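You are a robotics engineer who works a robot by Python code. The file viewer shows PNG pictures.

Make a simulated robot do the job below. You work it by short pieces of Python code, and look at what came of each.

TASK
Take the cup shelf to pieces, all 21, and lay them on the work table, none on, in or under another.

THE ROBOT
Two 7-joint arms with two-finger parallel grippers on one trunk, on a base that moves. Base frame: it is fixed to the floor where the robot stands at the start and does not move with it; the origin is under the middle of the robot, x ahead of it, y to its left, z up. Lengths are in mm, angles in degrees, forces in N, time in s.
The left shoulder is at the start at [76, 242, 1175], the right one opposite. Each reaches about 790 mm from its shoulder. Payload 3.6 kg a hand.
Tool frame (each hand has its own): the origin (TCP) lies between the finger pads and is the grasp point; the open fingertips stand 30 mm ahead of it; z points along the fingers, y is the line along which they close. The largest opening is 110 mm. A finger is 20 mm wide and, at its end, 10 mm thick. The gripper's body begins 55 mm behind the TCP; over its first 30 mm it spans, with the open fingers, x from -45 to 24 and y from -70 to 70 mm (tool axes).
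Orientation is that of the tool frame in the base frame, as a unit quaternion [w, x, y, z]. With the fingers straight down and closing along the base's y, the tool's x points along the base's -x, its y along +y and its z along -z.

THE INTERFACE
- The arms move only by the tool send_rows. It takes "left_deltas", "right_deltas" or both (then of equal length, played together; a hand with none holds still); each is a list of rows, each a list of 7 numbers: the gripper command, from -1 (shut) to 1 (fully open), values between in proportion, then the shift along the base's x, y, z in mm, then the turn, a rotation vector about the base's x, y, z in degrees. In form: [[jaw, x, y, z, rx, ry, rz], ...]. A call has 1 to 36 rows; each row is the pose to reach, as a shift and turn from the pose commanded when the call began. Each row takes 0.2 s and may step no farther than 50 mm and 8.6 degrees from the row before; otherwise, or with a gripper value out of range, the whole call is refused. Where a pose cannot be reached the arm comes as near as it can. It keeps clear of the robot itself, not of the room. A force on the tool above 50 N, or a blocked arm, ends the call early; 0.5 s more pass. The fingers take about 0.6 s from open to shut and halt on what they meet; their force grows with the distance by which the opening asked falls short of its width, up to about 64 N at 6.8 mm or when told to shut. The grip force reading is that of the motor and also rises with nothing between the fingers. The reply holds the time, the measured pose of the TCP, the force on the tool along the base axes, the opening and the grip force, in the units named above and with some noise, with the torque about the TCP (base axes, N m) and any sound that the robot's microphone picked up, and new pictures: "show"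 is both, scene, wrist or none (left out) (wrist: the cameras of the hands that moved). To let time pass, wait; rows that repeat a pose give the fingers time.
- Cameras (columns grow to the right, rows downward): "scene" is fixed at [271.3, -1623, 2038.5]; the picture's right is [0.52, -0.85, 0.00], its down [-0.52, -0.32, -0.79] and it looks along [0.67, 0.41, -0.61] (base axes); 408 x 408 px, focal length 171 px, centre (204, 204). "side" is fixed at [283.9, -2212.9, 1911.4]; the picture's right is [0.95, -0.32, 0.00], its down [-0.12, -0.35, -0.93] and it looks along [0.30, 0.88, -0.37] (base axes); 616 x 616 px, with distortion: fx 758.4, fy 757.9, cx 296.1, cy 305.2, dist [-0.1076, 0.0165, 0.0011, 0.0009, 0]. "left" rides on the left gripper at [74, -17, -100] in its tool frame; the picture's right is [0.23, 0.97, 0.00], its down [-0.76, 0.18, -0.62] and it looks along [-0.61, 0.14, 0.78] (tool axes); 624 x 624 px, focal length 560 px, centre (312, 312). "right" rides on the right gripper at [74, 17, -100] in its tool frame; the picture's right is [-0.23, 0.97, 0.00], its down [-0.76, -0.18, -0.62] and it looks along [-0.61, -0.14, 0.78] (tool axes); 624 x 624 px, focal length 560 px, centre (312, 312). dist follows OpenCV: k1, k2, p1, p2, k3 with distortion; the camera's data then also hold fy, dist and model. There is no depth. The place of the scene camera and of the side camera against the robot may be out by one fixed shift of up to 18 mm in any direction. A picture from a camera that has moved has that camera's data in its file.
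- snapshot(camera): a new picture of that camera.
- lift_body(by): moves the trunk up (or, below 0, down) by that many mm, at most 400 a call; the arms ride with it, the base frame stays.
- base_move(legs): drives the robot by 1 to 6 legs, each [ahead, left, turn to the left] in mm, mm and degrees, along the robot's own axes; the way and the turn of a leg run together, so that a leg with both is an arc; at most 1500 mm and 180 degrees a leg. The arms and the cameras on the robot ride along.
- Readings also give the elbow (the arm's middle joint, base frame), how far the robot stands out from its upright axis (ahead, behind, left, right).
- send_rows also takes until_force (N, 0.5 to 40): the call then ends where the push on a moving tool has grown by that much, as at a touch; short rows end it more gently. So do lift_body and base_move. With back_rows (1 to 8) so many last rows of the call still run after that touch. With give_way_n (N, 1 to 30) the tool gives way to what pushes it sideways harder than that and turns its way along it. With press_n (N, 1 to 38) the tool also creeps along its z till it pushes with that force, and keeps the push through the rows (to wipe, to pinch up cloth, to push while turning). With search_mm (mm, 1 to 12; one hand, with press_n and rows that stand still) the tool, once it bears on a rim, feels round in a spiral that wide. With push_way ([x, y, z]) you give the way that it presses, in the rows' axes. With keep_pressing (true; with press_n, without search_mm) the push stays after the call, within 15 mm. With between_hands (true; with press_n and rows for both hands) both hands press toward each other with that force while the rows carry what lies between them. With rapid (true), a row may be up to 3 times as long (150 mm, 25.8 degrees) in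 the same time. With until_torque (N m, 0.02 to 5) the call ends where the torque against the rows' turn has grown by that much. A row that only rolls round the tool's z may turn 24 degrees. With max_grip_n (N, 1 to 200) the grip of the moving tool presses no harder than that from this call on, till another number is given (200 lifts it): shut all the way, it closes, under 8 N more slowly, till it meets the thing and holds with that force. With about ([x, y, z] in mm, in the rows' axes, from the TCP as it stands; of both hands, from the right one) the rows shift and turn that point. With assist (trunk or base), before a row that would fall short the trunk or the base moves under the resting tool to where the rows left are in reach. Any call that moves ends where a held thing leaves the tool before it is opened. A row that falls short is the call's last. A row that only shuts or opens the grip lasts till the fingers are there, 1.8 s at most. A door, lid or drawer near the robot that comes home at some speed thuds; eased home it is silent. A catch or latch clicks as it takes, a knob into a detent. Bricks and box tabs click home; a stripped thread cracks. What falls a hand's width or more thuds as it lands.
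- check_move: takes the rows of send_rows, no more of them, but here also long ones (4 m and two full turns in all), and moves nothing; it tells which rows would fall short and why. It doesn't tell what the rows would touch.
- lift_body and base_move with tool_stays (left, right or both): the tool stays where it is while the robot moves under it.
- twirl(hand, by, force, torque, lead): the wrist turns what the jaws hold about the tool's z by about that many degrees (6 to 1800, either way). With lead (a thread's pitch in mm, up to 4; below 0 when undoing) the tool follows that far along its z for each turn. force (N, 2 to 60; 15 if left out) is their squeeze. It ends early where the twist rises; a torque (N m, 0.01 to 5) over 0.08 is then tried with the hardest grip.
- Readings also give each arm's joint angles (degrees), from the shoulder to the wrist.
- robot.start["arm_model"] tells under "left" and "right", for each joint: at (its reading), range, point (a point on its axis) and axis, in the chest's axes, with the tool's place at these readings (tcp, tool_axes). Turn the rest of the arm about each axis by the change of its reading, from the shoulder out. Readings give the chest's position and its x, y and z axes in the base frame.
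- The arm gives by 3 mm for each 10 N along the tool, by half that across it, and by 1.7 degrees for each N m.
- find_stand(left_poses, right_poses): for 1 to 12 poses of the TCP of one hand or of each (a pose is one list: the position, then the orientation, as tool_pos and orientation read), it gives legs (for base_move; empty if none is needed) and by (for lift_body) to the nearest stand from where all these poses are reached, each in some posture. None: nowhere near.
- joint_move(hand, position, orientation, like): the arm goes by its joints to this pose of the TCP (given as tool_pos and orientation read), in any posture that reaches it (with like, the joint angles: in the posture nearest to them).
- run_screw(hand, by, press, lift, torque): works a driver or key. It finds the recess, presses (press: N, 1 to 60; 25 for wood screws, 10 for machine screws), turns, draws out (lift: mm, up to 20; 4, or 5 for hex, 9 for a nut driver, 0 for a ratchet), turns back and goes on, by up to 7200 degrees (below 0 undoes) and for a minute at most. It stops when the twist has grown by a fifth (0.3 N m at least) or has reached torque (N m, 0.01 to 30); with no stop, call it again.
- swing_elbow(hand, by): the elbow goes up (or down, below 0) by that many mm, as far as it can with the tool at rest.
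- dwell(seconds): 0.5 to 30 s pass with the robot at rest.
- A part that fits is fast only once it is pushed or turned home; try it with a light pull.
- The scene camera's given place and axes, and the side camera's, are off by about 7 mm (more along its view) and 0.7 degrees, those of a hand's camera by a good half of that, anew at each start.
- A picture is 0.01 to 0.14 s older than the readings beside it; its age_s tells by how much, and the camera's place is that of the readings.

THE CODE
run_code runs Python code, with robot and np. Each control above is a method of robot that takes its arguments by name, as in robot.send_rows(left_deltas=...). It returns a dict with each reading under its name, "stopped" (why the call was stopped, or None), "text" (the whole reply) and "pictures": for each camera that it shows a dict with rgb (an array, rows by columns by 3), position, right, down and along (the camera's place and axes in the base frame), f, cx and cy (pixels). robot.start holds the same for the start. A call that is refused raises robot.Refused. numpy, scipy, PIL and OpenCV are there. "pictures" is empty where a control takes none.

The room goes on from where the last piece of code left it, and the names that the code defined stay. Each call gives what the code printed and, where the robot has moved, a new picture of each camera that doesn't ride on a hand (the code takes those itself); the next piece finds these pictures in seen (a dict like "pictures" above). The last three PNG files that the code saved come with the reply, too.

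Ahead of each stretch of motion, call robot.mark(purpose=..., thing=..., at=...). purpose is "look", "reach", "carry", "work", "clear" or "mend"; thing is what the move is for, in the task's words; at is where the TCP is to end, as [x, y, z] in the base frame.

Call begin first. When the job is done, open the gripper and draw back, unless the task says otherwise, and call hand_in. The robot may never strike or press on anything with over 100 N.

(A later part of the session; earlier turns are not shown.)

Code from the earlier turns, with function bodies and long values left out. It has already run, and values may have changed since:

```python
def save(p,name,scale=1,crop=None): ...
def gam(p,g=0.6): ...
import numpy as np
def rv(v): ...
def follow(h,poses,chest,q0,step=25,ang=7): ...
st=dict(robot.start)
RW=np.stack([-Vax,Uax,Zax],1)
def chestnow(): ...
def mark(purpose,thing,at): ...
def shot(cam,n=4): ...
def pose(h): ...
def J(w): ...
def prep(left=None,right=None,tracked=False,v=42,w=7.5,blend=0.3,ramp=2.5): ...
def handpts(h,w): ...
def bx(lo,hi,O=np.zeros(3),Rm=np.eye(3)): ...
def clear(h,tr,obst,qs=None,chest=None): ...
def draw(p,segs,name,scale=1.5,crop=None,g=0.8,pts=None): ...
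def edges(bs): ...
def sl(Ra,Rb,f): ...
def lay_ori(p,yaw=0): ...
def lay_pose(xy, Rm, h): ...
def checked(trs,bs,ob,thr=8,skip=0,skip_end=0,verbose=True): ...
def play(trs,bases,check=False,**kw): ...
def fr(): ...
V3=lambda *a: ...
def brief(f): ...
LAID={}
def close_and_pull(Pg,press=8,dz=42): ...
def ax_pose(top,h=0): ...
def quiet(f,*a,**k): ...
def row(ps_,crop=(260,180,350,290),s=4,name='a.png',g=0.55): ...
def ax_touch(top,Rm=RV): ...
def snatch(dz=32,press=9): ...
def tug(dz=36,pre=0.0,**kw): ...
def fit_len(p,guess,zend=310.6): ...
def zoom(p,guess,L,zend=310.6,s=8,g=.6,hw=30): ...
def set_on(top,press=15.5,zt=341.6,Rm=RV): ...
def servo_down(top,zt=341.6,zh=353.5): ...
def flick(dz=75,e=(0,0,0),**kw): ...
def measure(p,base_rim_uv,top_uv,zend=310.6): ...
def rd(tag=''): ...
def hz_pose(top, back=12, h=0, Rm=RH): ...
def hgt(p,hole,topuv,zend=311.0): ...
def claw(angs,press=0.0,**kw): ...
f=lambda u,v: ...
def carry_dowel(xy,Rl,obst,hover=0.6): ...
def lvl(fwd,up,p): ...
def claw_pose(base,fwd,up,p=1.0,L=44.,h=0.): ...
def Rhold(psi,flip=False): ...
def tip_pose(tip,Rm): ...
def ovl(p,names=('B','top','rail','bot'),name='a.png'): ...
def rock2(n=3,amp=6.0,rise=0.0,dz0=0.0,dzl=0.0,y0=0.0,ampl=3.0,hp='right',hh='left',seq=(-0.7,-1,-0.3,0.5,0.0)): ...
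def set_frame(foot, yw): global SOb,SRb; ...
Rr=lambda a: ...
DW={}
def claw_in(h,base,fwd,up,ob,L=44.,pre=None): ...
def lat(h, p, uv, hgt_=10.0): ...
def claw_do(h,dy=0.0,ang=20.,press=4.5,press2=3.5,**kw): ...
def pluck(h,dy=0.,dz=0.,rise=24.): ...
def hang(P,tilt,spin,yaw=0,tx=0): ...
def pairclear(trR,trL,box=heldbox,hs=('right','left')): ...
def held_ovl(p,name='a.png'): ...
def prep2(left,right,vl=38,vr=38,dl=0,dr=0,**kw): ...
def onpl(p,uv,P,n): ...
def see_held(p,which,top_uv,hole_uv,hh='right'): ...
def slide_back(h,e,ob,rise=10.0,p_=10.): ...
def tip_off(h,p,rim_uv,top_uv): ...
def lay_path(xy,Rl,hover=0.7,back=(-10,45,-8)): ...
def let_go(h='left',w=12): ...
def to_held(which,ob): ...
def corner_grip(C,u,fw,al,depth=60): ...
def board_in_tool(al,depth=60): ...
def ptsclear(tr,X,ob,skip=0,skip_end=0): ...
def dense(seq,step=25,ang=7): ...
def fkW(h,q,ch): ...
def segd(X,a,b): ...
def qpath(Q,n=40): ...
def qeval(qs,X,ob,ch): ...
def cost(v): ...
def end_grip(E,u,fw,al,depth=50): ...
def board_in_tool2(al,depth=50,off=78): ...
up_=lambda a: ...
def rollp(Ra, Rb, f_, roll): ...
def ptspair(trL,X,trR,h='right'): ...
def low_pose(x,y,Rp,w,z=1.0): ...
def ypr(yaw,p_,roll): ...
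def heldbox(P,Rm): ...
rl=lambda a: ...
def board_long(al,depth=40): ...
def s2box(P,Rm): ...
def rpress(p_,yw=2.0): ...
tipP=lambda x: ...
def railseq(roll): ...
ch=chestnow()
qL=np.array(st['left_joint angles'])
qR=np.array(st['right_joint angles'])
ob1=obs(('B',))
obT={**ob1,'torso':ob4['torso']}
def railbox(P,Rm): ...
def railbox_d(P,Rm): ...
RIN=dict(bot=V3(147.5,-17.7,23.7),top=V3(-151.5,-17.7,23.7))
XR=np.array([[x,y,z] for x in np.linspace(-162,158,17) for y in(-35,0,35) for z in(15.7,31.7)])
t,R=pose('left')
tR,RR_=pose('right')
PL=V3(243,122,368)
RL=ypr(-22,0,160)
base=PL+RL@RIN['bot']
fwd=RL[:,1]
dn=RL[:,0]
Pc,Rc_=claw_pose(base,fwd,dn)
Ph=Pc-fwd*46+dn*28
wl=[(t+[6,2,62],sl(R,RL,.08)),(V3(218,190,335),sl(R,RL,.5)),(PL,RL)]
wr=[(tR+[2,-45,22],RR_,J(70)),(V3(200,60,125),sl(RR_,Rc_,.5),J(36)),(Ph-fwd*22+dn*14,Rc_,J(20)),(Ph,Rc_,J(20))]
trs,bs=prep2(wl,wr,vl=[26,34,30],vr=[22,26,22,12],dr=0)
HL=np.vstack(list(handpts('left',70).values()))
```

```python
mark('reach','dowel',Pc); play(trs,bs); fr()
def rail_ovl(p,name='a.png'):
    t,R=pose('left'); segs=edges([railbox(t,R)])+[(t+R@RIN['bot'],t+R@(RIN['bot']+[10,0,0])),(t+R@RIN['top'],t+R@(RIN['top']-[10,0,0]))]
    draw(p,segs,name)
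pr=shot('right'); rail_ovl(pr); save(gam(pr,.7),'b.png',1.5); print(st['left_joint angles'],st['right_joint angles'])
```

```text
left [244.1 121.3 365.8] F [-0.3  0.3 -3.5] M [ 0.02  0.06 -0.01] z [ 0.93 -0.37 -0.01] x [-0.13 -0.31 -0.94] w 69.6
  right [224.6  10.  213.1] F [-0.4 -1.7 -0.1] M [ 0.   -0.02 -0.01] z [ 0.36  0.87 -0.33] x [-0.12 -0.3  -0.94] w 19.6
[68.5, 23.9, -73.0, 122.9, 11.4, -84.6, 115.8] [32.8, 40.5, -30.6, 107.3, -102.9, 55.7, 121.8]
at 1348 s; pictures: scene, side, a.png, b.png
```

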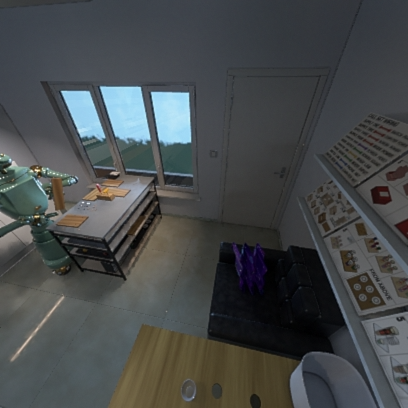

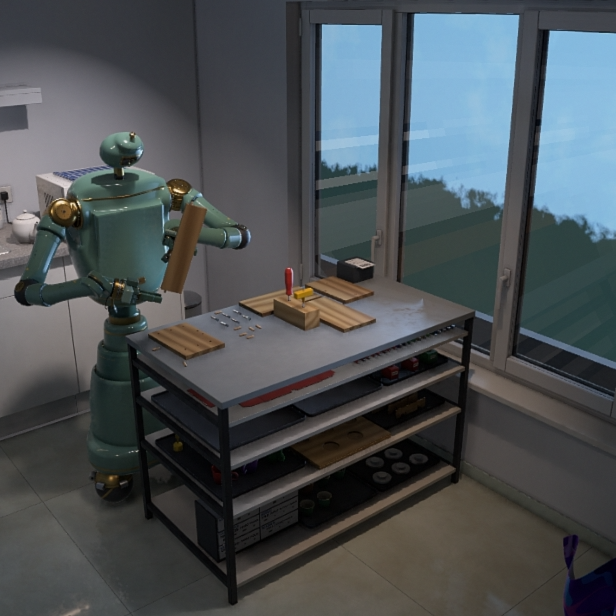

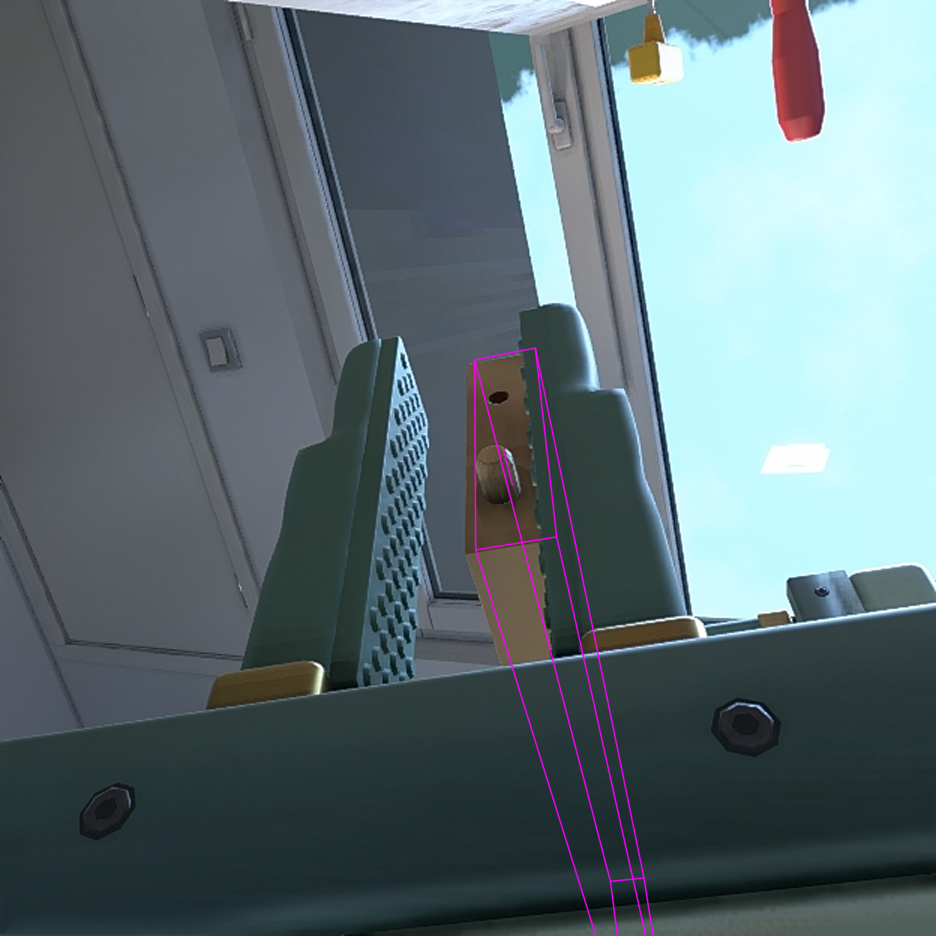

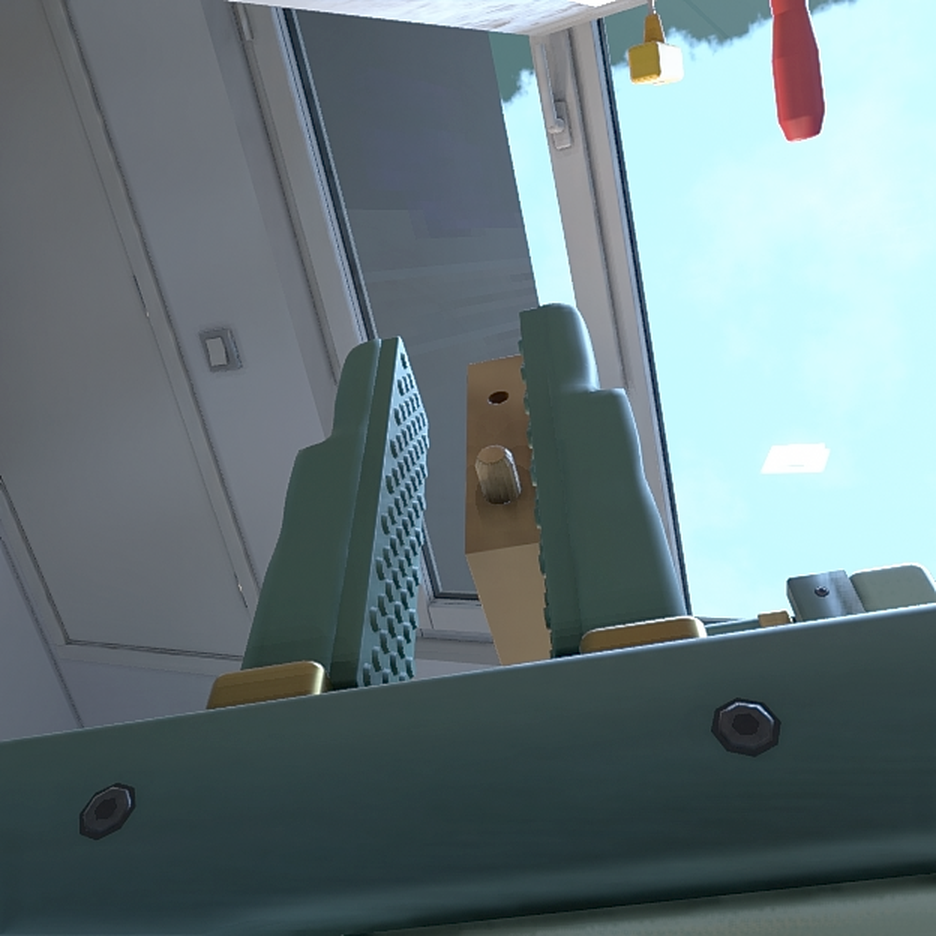

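```python
def see_rail(p,which,top_uv,hole_uv):
    t,R=pose('left'); b=t+R@RIN[which]; n=R[:,0]*(1 if which=='bot' else -1); fwd=R[:,1]
    tp=onpl(p,top_uv,b+n*10,n)-n*10; hl=onpl(p,hole_uv,b,n)
    print('dowel - model',(R.T@(tp-b)).round(1),'hole - dowel',(R.T@(hl-tp)).round(1))
    return (tp+hl-fwd*34.8)/2,fwd,n
base,fwd,dn=see_rail(pr,'bot',f(493,455),f(498,397))
Pc,Rc_=claw_pose(base,fwd,dn)
p=claw_in('right',base,fwd,dn,ob1,L=44.,pre=[(Pc-fwd*22+dn*21,Rc_,J(20))]); fr()
```

```text
dowel - model [ 0.  -1.3  2.1] hole - dowel [ 0.  35.1  0.1]
right 6 margin 37 err 0.0 [  45.   39.  -46.  103. -100.   45.  129.] []
touch True err in tool axes [-0.8  1.8  0.6] [-0.29 -1.7   0.7 ]
  left [244.1 122.2 366.2] F [ 0.1 -0.  -2.1] M [-0.01 -0.05  0.02] z [ 0.93 -0.37 -0.  ] x [-0.13 -0.31 -0.94] w 69.6
  right [244.6  58.3 220. ] F [-0.3 -1.7  0.7] M [-0.02 -0.02  0.09] z [ 0.35  0.88 -0.33] x [-0.12 -0.3  -0.94] w 13.7
at 1351 s; pictures: scene, side, a.png
```

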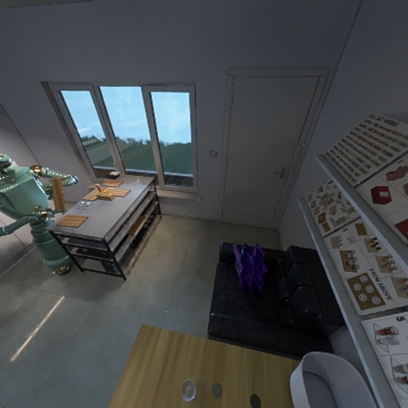

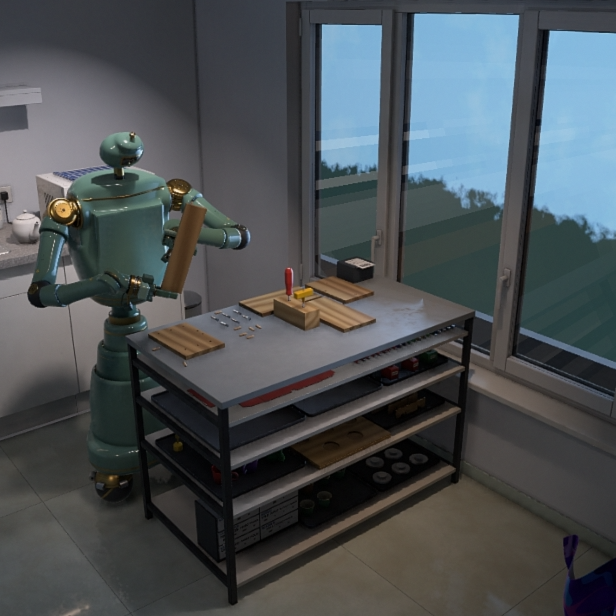

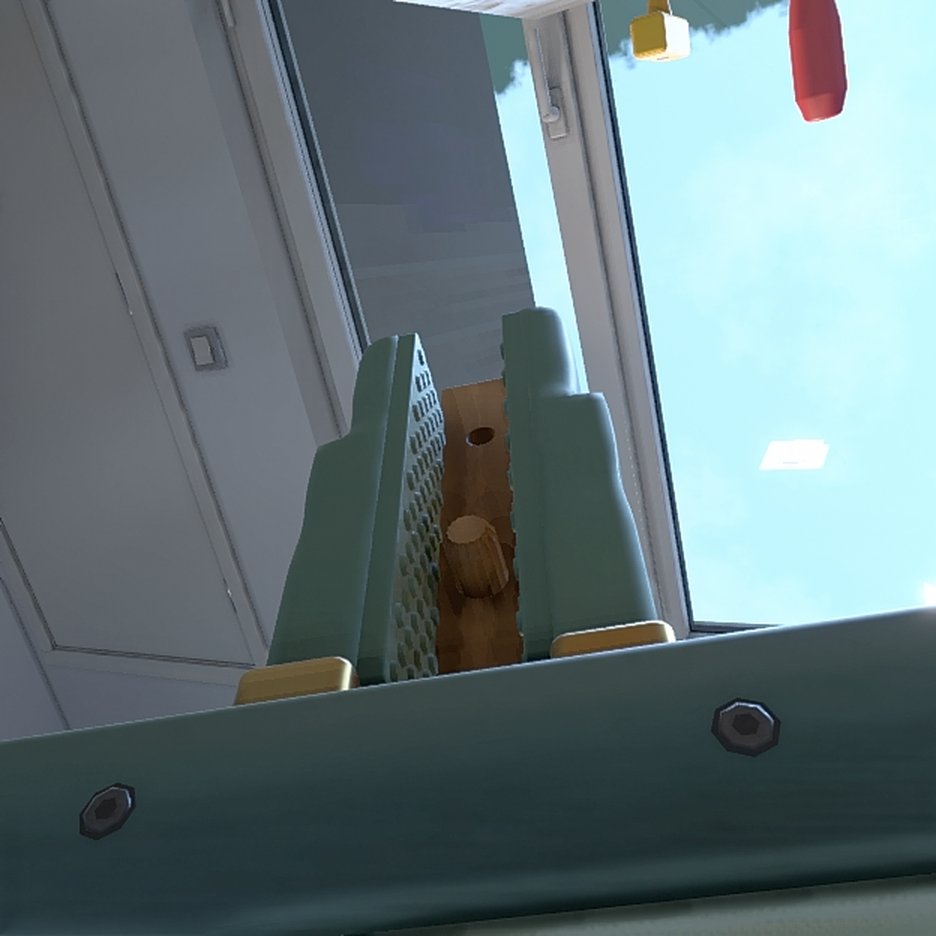

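```python
e=lat('right',p,f(466,529)); print(e)
p=claw_do('right',dy=float(e[1]),ang=22,press=6,press2=6)
```

```text
[ -0.8   -1.18 -11.5 ]
pinch 5.7 [-1.2 -2.3 -6.4]
None ['stops so far: 1, the hardest at 53 N']
  left [244.6 122.3 372. ] F [ 0.3  1.7 10.8] M [ 0.75 -0.58 -0.12] z [ 0.93 -0.37  0.01] x [-0.1  -0.29 -0.95] w 69.6
  right [249.3  60.2 215.5] F [ -0.8  -0.5 -13.4] M [-1.3   0.43  0.17] z [0.37 0.93 0.  ] x [ 0.  0. -1.] w 5.8
at 1352 s; pictures: scene, side, a.png
```

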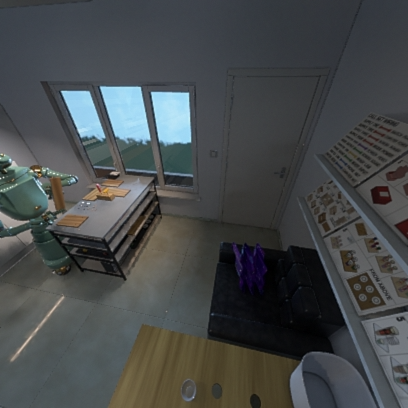

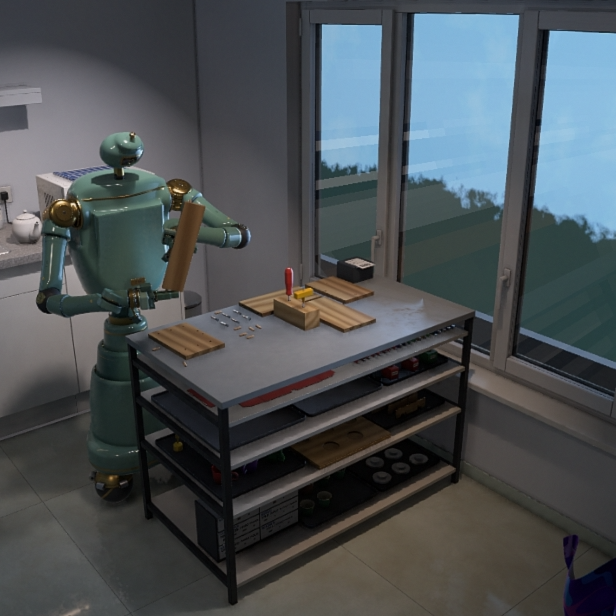

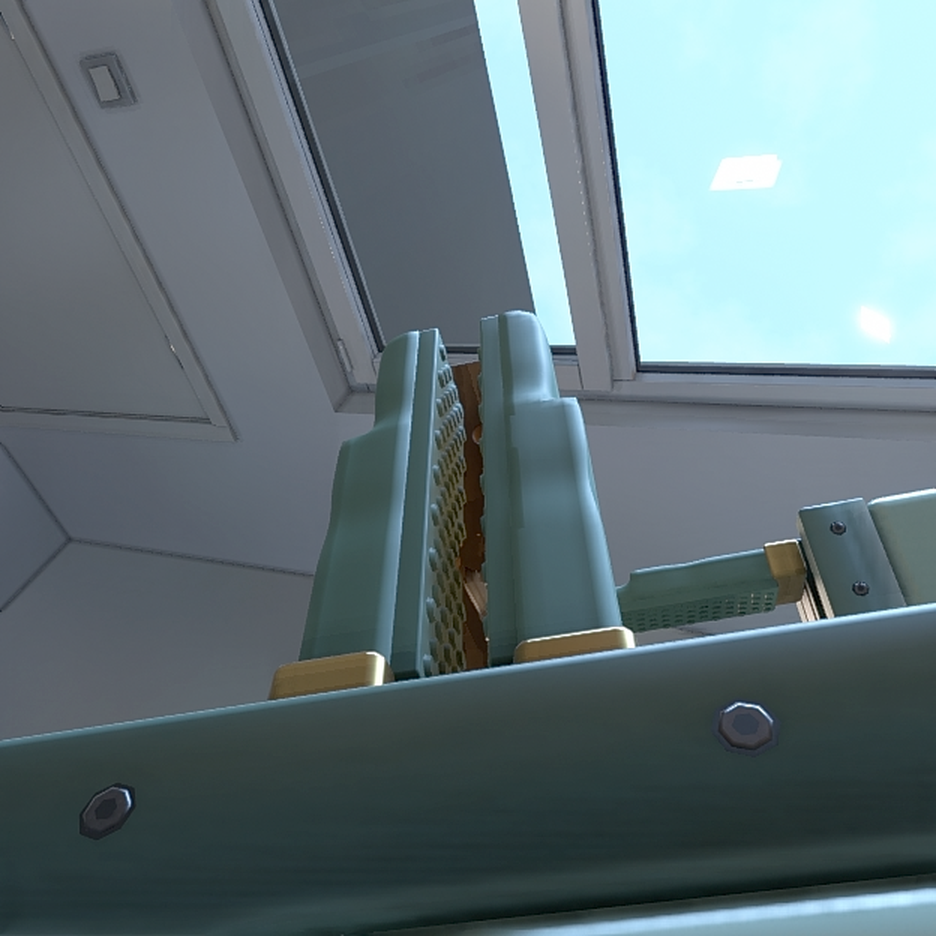

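```python
p=slide_back('right',e,ob1,rise=14); fr()
```

```text
err [-0.1  0.4  0.4] [-0.1  0.5  0.1]
  left [243.  121.6 365.9] F [-0.1 -0.3 -1.6] M [0.02 0.02 0.02] z [ 0.93 -0.37 -0.01] x [-0.13 -0.31 -0.94] w 69.6
  right [231.4  26.5 223.2] F [-0.1  0.5  0.1] M [ 0.01  0.01 -0.01] z [ 0.37  0.91 -0.17] x [-0.07 -0.16 -0.98] w 15.9
at 1354 s; pictures: scene, side, a.png
```

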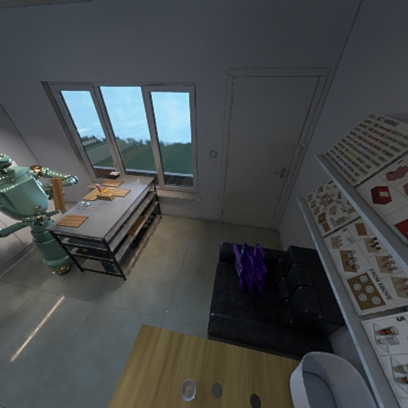

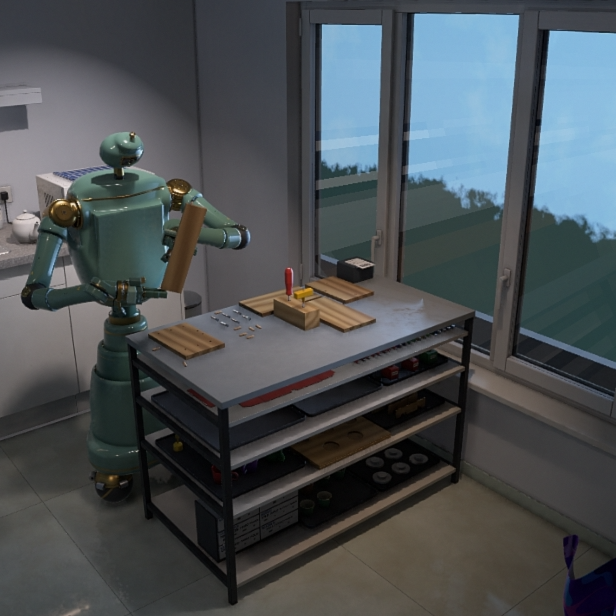

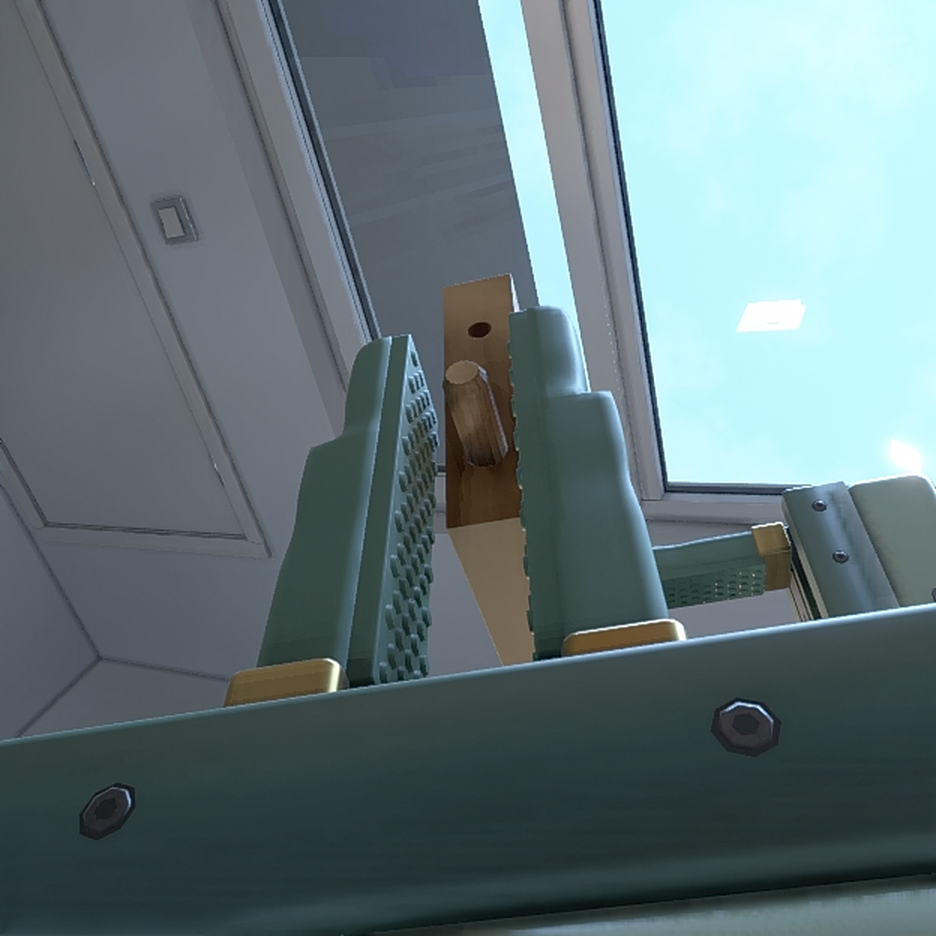

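```python
e2=tip_off('right',p,f(488,467),f(462,373))
ok=pluck('right',dy=float(e2[1]),dz=float(e2[2]-25.5),rise=30); fr()
p=shot('right'); save(gam(p,.7),'a.png',1.5)
```

```text
proud 19.9 2.9 [-1.9 -0.7 21.3]
pinch 5.8 [ 0.5  1.4 -0.3]
out None 5.8 [-0.  -0.1 -0.7]
  left [243.  122.  366.8] F [ 0.4  0.4 -2.1] M [0.03 0.08 0.02] z [ 0.93 -0.37 -0.01] x [-0.13 -0.31 -0.94] w 69.6
  right [226.7  12.9 196.3] F [-0.  -0.1 -0.7] M [ 0.   -0.02  0.01] z [ 0.37  0.91 -0.17] x [-0.07 -0.15 -0.98] w 5.8
at 1356 s; pictures: scene, side, a.png
```

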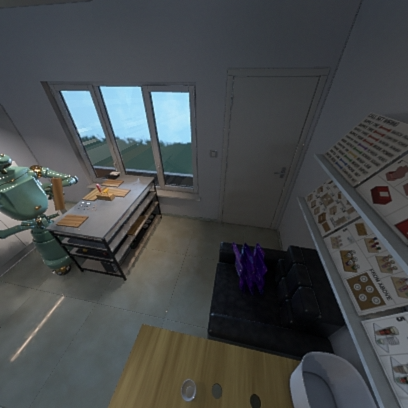

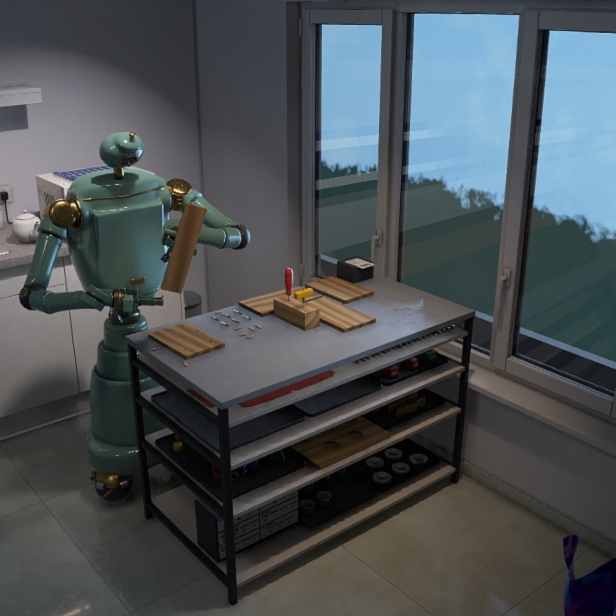

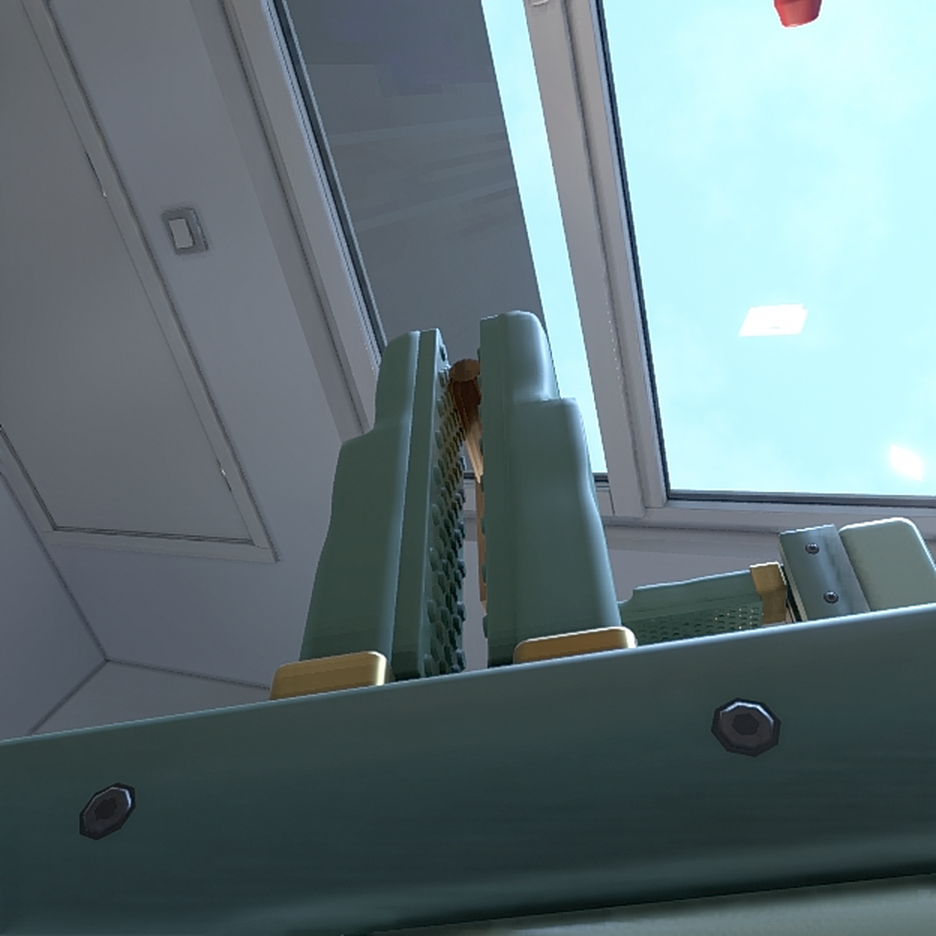

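```python
ch=chestnow(); qL=np.array(st['left_joint angles']); qR=np.array(st['right_joint angles']); t,R=pose('left'); tR,RR_=pose('right')
sm=lambda c:[(x[0][1],x[1]) for x in c]
for xy,yw in(((125,36),0),((245,38),0),((125,36),180),((32,110),270)):
    Rl=lay_ori(10,yw); Pl=lay_pose(xy,Rl,.7)
    tr=dense([(tR,RR_),(tR*.6+Pl*.4+[0,-12,20],sl(RR_,Rl,.6)),(Pl+[0,0,45],Rl),(Pl,Rl)]); qs,w,e_=follow('right',[x[:2] for x in tr],ch,qR); ql=qs[-1]
    print('LAY',xy,yw,round(w),round(e_),ql.round(0).astype(int),sm(clear('right',[(a,b,-.9) for a,b,c in tr],{k:v for k,v in obT.items() if k!='table'},qs,ch)[:3]))
    if yw!=0: continue
    for PL2,y2,p2,r2 in(((110,190,215),-22,90,180),((90,170,215),-10,90,180),((130,200,230),-25,70,175),((170,180,240),-22,45,170),((240,140,215),-22,0,180)):
        PL2=V3(*PL2); R2=ypr(y2,min(p2,89.9),r2); trl=dense([(t,R),(PL2,R2)]); qs,w,e_=follow('left',[x[:2] for x in trl],ch,qL)
        base=PL2+R2@RIN['top']; ps2=[claw_pose(base,R2[:,1],-R2[:,0],p_) for p_ in(1,24)]; Ph=ps2[0][0]-R2[:,1]*46-R2[:,0]*28
        tr=dense([(Pl,Rl),(Pl+[0,0,50],Rl),(Ph,ps2[0][1])]+ps2); q3,w3,e3=follow('right',[x[:2] for x in tr],ch,ql)
        print('   ',PL2.astype(int),y2,p2,base.round(0),'L',round(w),round(e_),qs[-1].round(0).astype(int),sm(clear('left',trl,obT,qs,ch)[:1]),'| R',round(w3),round(e3),q3[-5].round(0).astype(int),q3[-1].round(0).astype(int),sm(clear('right',tr[4:],obT,q3[4:],ch)[:1]))
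```

```text
LAY (125, 36) 0 38 0 [  82   23 -109   93 -119   82   48] [('B', 10.9), ('dowelR', 35.9)]
    [110 190 215] -22 90 [244. 117. 192.] L 14 0 [  97   25  -94  115  122 -104  100] [] | R 38 0 [ 44  28 -55  88 -54  28  -4] [ 58  20 -61  60 -53  70 -28] [('B', 55.3)]
    [ 90 170 215] -10 90 [236. 126. 192.] L 14 0 [ 100   22  -96  116  121 -101  116] [] | R 36 0 [ 49  26 -57  80 -52  45 -14] [ 64  13 -67  45 -55  89 -39] [('B', 54.7)]
    [130 200 230] -25 70 [265. 132. 260.] L 12 0 [  85   33  -81  127  101 -110  107] [] | R 38 0 [ 57  29 -60  90 -63  26  -3] [ 70  21 -65  66 -59  65 -26] []
    [170 180 240] -22 45 [289. 142. 331.] L 12 0 [  51   24  -55  131   65 -121  101] [] | R 38 0 [ 72  27 -64  85 -69  37 -16] [ 87  18 -73  62 -67  71 -34] []
    [240 140 215] -22 0 [255. 115. 366.] L 21 0 [ 35  23 -61 112 -25 -55  85] [('torso', 45.3)] | R 20 0 [ 74  38 -68 105 -81  16 -32] [ 96  36 -81 101 -94  37 -15] []
LAY (245, 38) 0 32 0 [  81    9 -106   54 -109   87   19] [('B', 13.1), ('dowelR', 48.5)]
    [110 190 215] -22 90 [244. 117. 192.] L 14 0 [  97   25  -94  115  122 -104  100] [] | R 33 0 [ 44  28 -55  88 -54  28  -5] [ 58  20 -61  60 -52  70 -28] [('B', 55.5)]
    [ 90 170 215] -10 90 [236. 126. 192.] L 14 0 [ 100   22  -96  116  121 -101  116] [] | R 33 0 [ 49  26 -58  80 -52  45 -14] [ 65  13 -67  45 -55  89 -39] [('B', 55.1)]
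    [130 200 230] -25 70 [265. 132. 260.] L 12 0 [  85   33  -81  127  101 -110  107] [] | R 33 0 [ 57  29 -60  90 -63  26  -3] [ 70  21 -65  66 -59  65 -26] []
    [170 180 240] -22 45 [289. 142. 331.] L 12 0 [  51   24  -55  131   65 -121  101] [] | R 33 0 [ 72  27 -64  85 -69  37 -16] [ 88  18 -73  62 -67  71 -34] []
    [240 140 215] -22 0 [255. 115. 366.] L 21 0 [ 35  23 -61 112 -25 -55  85] [('torso', 45.3)] | R 29 0 [ 74  38 -68 105 -81  16 -32] [ 96  36 -82 101 -94  37 -15] []
LAY (125, 36) 180 0 218 [  33   26  -54  116 -164  118  172] [('B', 10.9), ('dowelR', 36.5), ('torso', 54.0)]
LAY (32, 110) 270 7 0 [  59   24  -93  115 -157   94  154] [('B', 21.7)]
at 1356 s; pictures: none, as the robot has not moved
```

```python
Rl=lay_ori(10,0); Pl=lay_pose((243,37),Rl,.7)
PL2=V3(110,235,220); R2=ypr(-22,89.9,180)
wr=[(tR*.7+Pl*.3+[0,-10,8],sl(RR_,Rl,.45)),(Pl+[0,-2,62],sl(RR_,Rl,.93)),(Pl+[0,0,30],Rl),(Pl+[0,0,8],Rl),(Pl,Rl)]
wl=[(V3(205,190,325),sl(R,R2,.4)),(PL2,R2)]
trs,bs=prep2(wl,wr,vl=26,vr=[26,30,24,16,5])
HL=np.vstack(list(handpts('left',70).values()))
pc=pairclear(trs['left'],trs['right'],box=railbox_d,hs=('left','right')); hc=ptsclear(trs['left'],XR,obT); pp=ptspair(trs['left'],HL,trs['right']); print(pc,hc,pp)
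ok=checked(trs,bs,{k:v for k,v in obT.items() if k!='table'},thr=6)
print([pairclear([a],[b],box=railbox_d,hs=('left','right'))[0] for a,b in zip(trs['left'],trs['right'])])
# forearm of the right against the rail
qs,w,e_=follow('right',[x[:2] for x in trs['right']],ch,qR)
print([sm(clear('right',[b],{'r':railbox_d(a[0],a[1])},[q],ch)[:1]) for a,b,q in zip(trs['left'],trs['right'],qs)][::2])
mark('carry','dowel',Pl)
if ok and pc[0]>12 and pp[0]>25: play(trs,bs)
t,R=pose('right'); print(t+R@[10,0,30]); fr(); p=shot('right'); save(gam(p,.7),'a.png',1.5)
```

```text
(22.3, 'finger', 0) [('torso', (60.4, 14))] (117.1, 0)
left 22 margin 13 err 0.0 [ 101.   34.  -97.  120.  122. -101.   95.] []
right 22 margin 33 err 0.0 [  81.   10. -106.   55. -110.   87.   20.] [(('finger', 'B'), 16.6, 21), (('finger', 'dowelR'), 46.5, 20)]
[22.3, 26.7, 47.1, 76.6, 107.7, 136.0, 158.9, 169.9, 162.6, 141.9, 118.3, 94.5, 76.4, 65.1, 57.0, 50.5, 43.9, 38.7, 43.1, 49.3, 52.7, 54.4]
[[('r', 22.3)], [('r', 47.1)], [], [], [], [], [], [('r', 57.0)], [('r', 43.9)], [('r', 43.1)], [('r', 52.7)]]
[251.85  36.28  -1.66]
  left [111.1 234.9 218.1] F [-0.1 -0.4 -1.8] M [ 0.    0.03 -0.03] z [ 0.   -0.01 -1.  ] x [-0.93  0.37 -0.  ] w 69.6
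  right [246.6  35.5  29.3] F [ 0.5 -0.2 -0.1] M [-0.   -0.01  0.03] z [-0.17  0.   -0.98] x [ 0.98 -0.   -0.17] w 5.8
at 1361 s; pictures: scene, side, a.png
```

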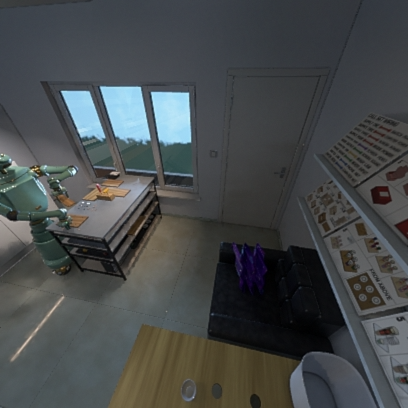

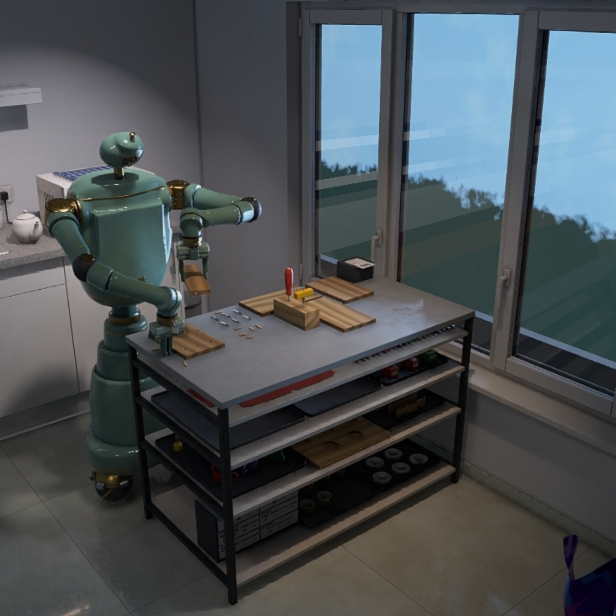

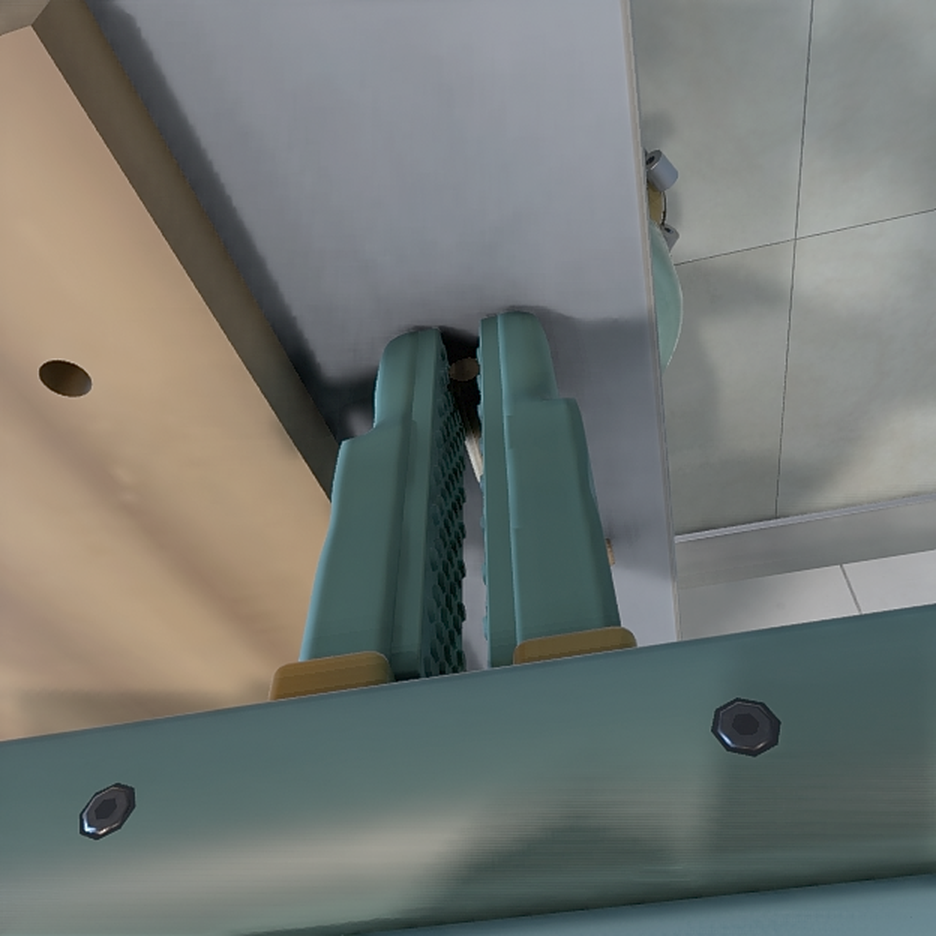

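```python
tR,RR_=let_go('right'); t,R=pose('left')
base=t+R@RIN['top']; fwd=R[:,1]; up=-R[:,0]; Pc,Rc_=claw_pose(base,fwd,up); Ph=Pc-fwd*46+up*28; mark('reach','dowel',Pc); print(Ph)
wr=[(tR+[0,0,9],RR_,J(15)),(tR+[2,0,48],sl(RR_,Rc_,.06),J(20)),(tR*.3+Ph*.7+[4,-22,4],sl(RR_,Rc_,.68),J(20)),(Ph,Rc_,J(20))]
trs,bs=prep(right=wr,v=[12,32,36,24],ramp=1.5); pc=pairclear([(t,R,-1)],trs['right'],box=railbox_d,hs=('left','right')); print(pc)
if checked(trs,bs,{k:v for k,v in obT.items() if k!='table'},thr=8,skip=2) and pc[0]>12: play(trs,bs)
LAID['dowel9']=bx([220,31,-3],[254,42,6])
fr(); pr=shot('right'); rail_ovl(pr); save(gam(pr,.7),'b.png',1.5)
```

```text
[269.45 118.5  195.85]
(17.6, 'finger', 15)
right 16 margin 34 err 0.0 [ 44.  27. -52.  86. -58.  32.  -3.] [(('finger', 'B'), 32.2, 0)]
  left [111.  234.8 218.3] F [-1.1  0.9 -1.6] M [ 0.   -0.02  0.  ] z [ 0.   -0.01 -1.  ] x [-0.93  0.37 -0.  ] w 69.6
  right [269.8 116.4 197.1] F [-0.2 -1.2 -0.4] M [-0.02 -0.05 -0.01] z [ 0.36  0.93 -0.  ] x [ 0.93 -0.36  0.01] w 19.8
at 1365 s; pictures: scene, side, a.png, b.png
```

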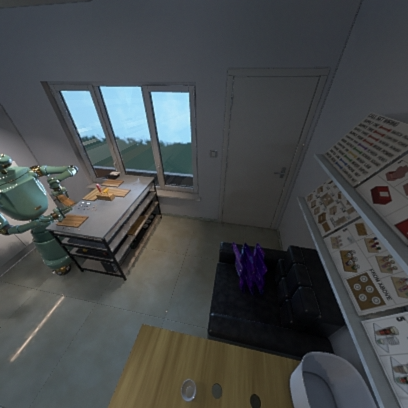

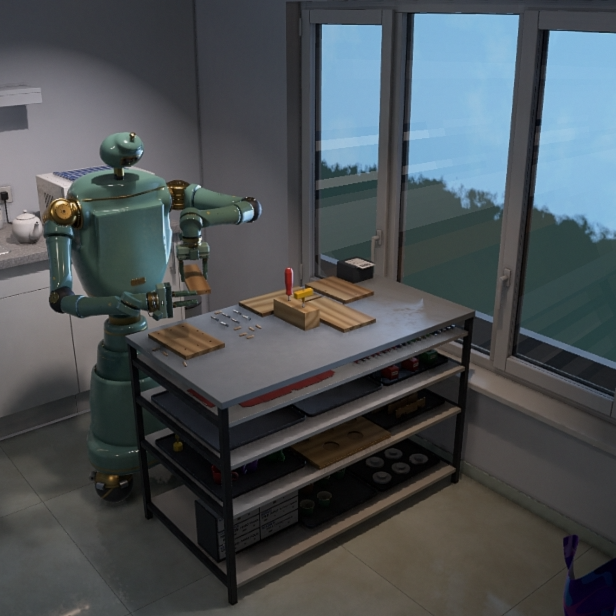

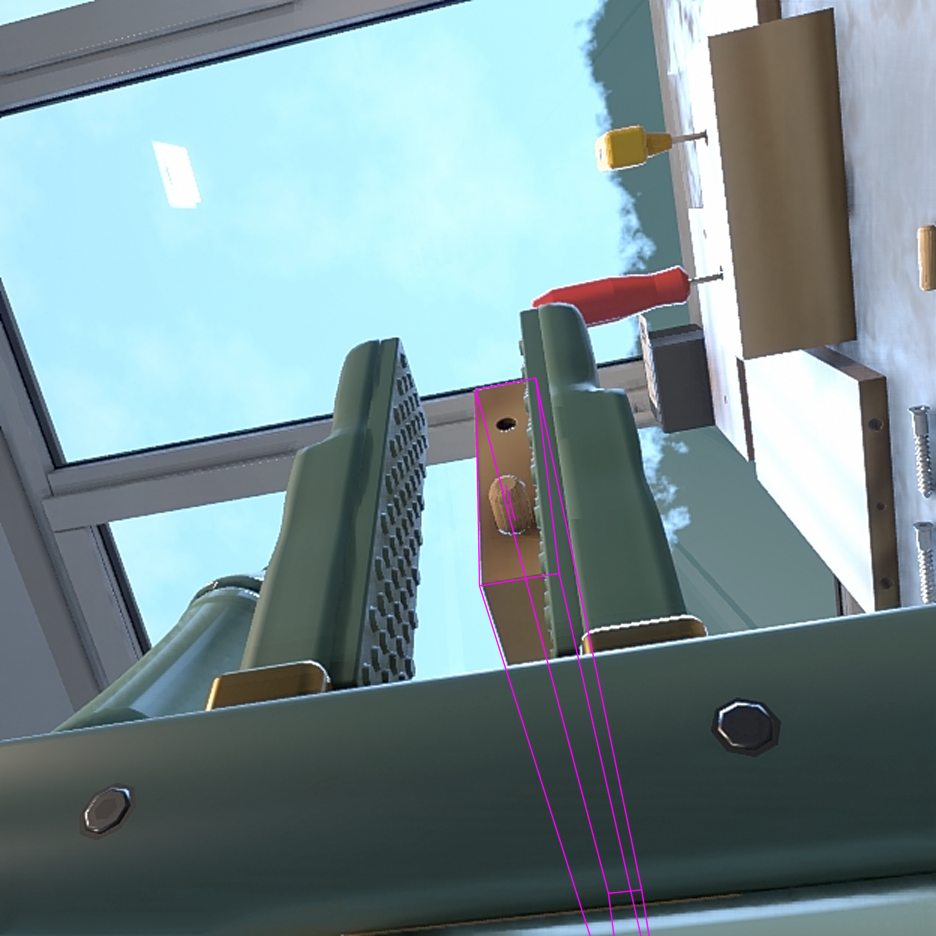

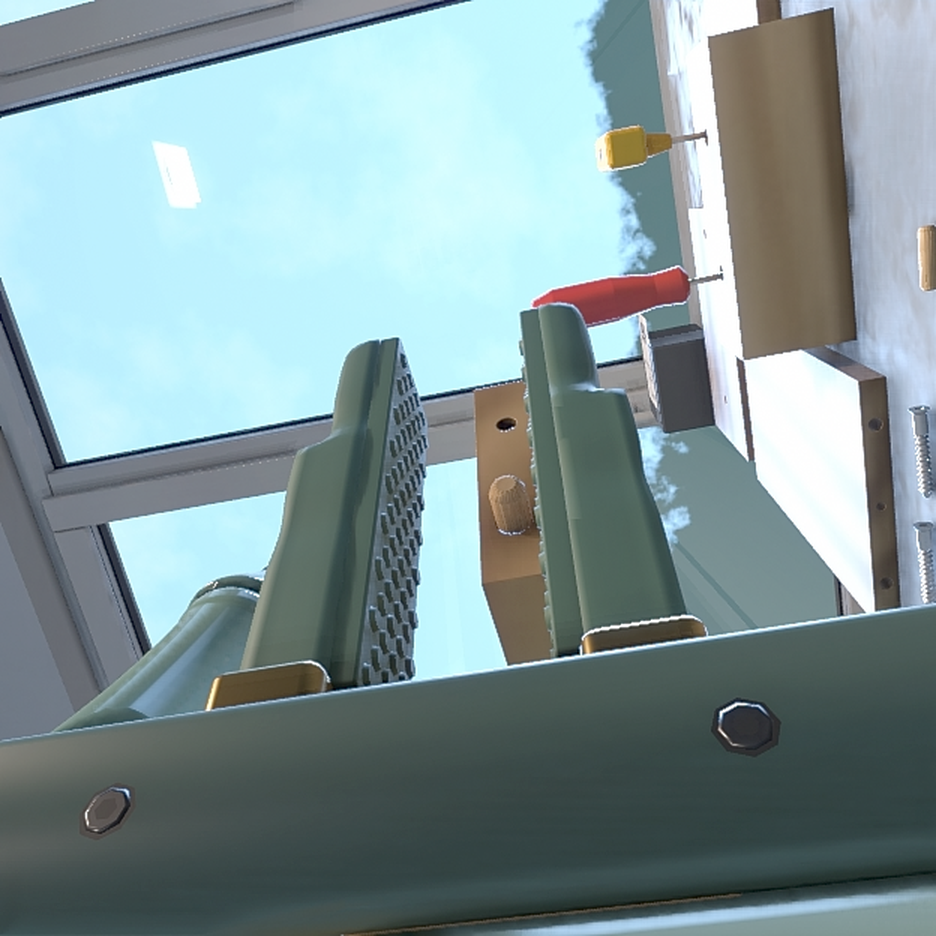

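```python
base,fwd,dn=see_rail(pr,'top',f(506,484),f(506,424))
Pc,Rc_=claw_pose(base,fwd,dn)
p=claw_in('right',base,fwd,dn,ob1,L=44.,pre=[(Pc-fwd*22+dn*21,Rc_,J(20))]); fr()
```

```text
dowel - model [ 0.   0.5 -0. ] hole - dowel [ 0.  34.6 -0.6]
right 6 margin 41 err 0.0 [ 43.  20. -51.  85. -69.  29.   5.] []
touch True err in tool axes [-2.4  0.4  1.1] [ 1.14 -0.09  0.  ]
  left [110.9 234.9 218.2] F [-0.4  1.1 -2.4] M [-0.01  0.04  0.04] z [ 0.   -0.01 -1.  ] x [-0.93  0.37 -0.  ] w 69.6
  right [258.  171.9 194.6] F [ 1.1 -0.1  0. ] M [ 0.03 -0.01 -0.01] z [ 0.36  0.93 -0.  ] x [ 0.93 -0.36  0.01] w 14.2
at 1368 s; pictures: scene, side, a.png
```

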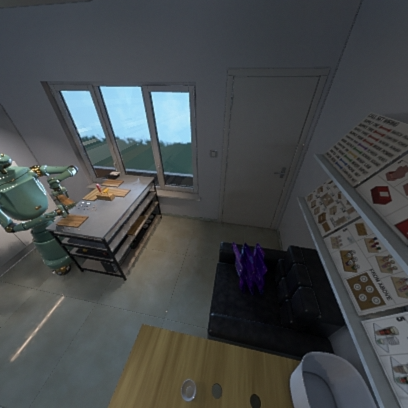

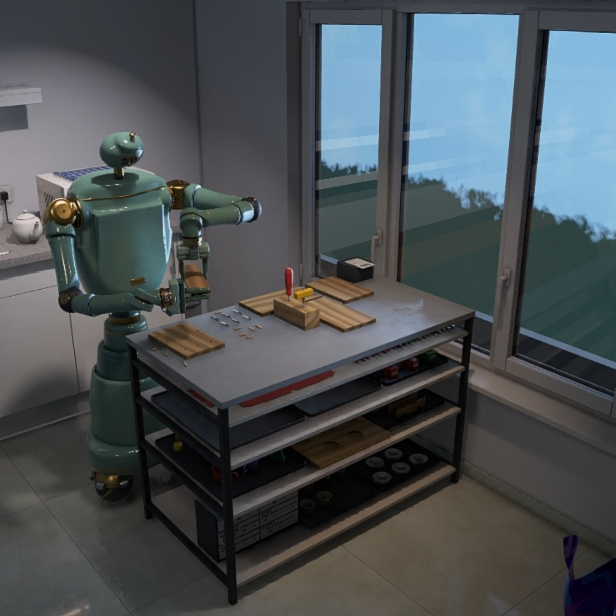

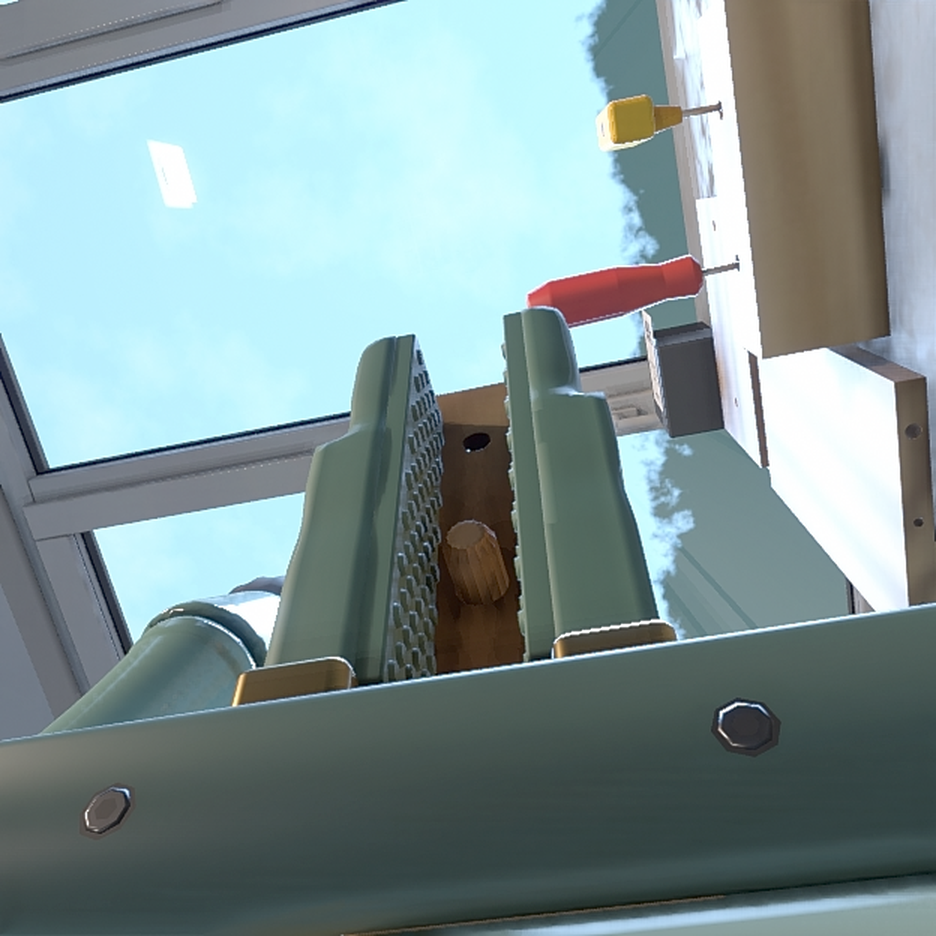

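```python
e=lat('right',p,f(467,534)); print(e)
t,R=pose('right'); piv=R@V3(-10,0,30); ax=-R[:,1]; d=piv-rv(ax*22)@piv-DW['up']*12
c=robot.check_move(right_deltas=[[-1]+[float(x) for x in np.r_[RW@d,RW@(ax*22)]]])['text']; print(c[:200])
if 'every row' in c: p=claw_do('right',dy=float(e[1]),ang=22,press=6,press2=6)
```

```text
[ -0.52  -0.97 -12.9 ]
every row is in reach
pinch 6.5 [ 9.5 -4.1  0.8]
None ['stops so far: 1, the hardest at 53 N']
  left [107.2 235.8 219.2] F [-14.    1.6  -0.1] M [-0.09  0.07  0.82] z [-0.01 -0.01 -1.  ] x [-0.94  0.35  0.01] w 69.6
  right [263.5 174.9 194.4] F [14.2 -1.1  0.6] M [ 0.07  0.02 -1.38] z [ 0.04  1.   -0.  ] x [ 1.   -0.04  0.01] w 6.1
at 1370 s; pictures: scene, side, a.png
```

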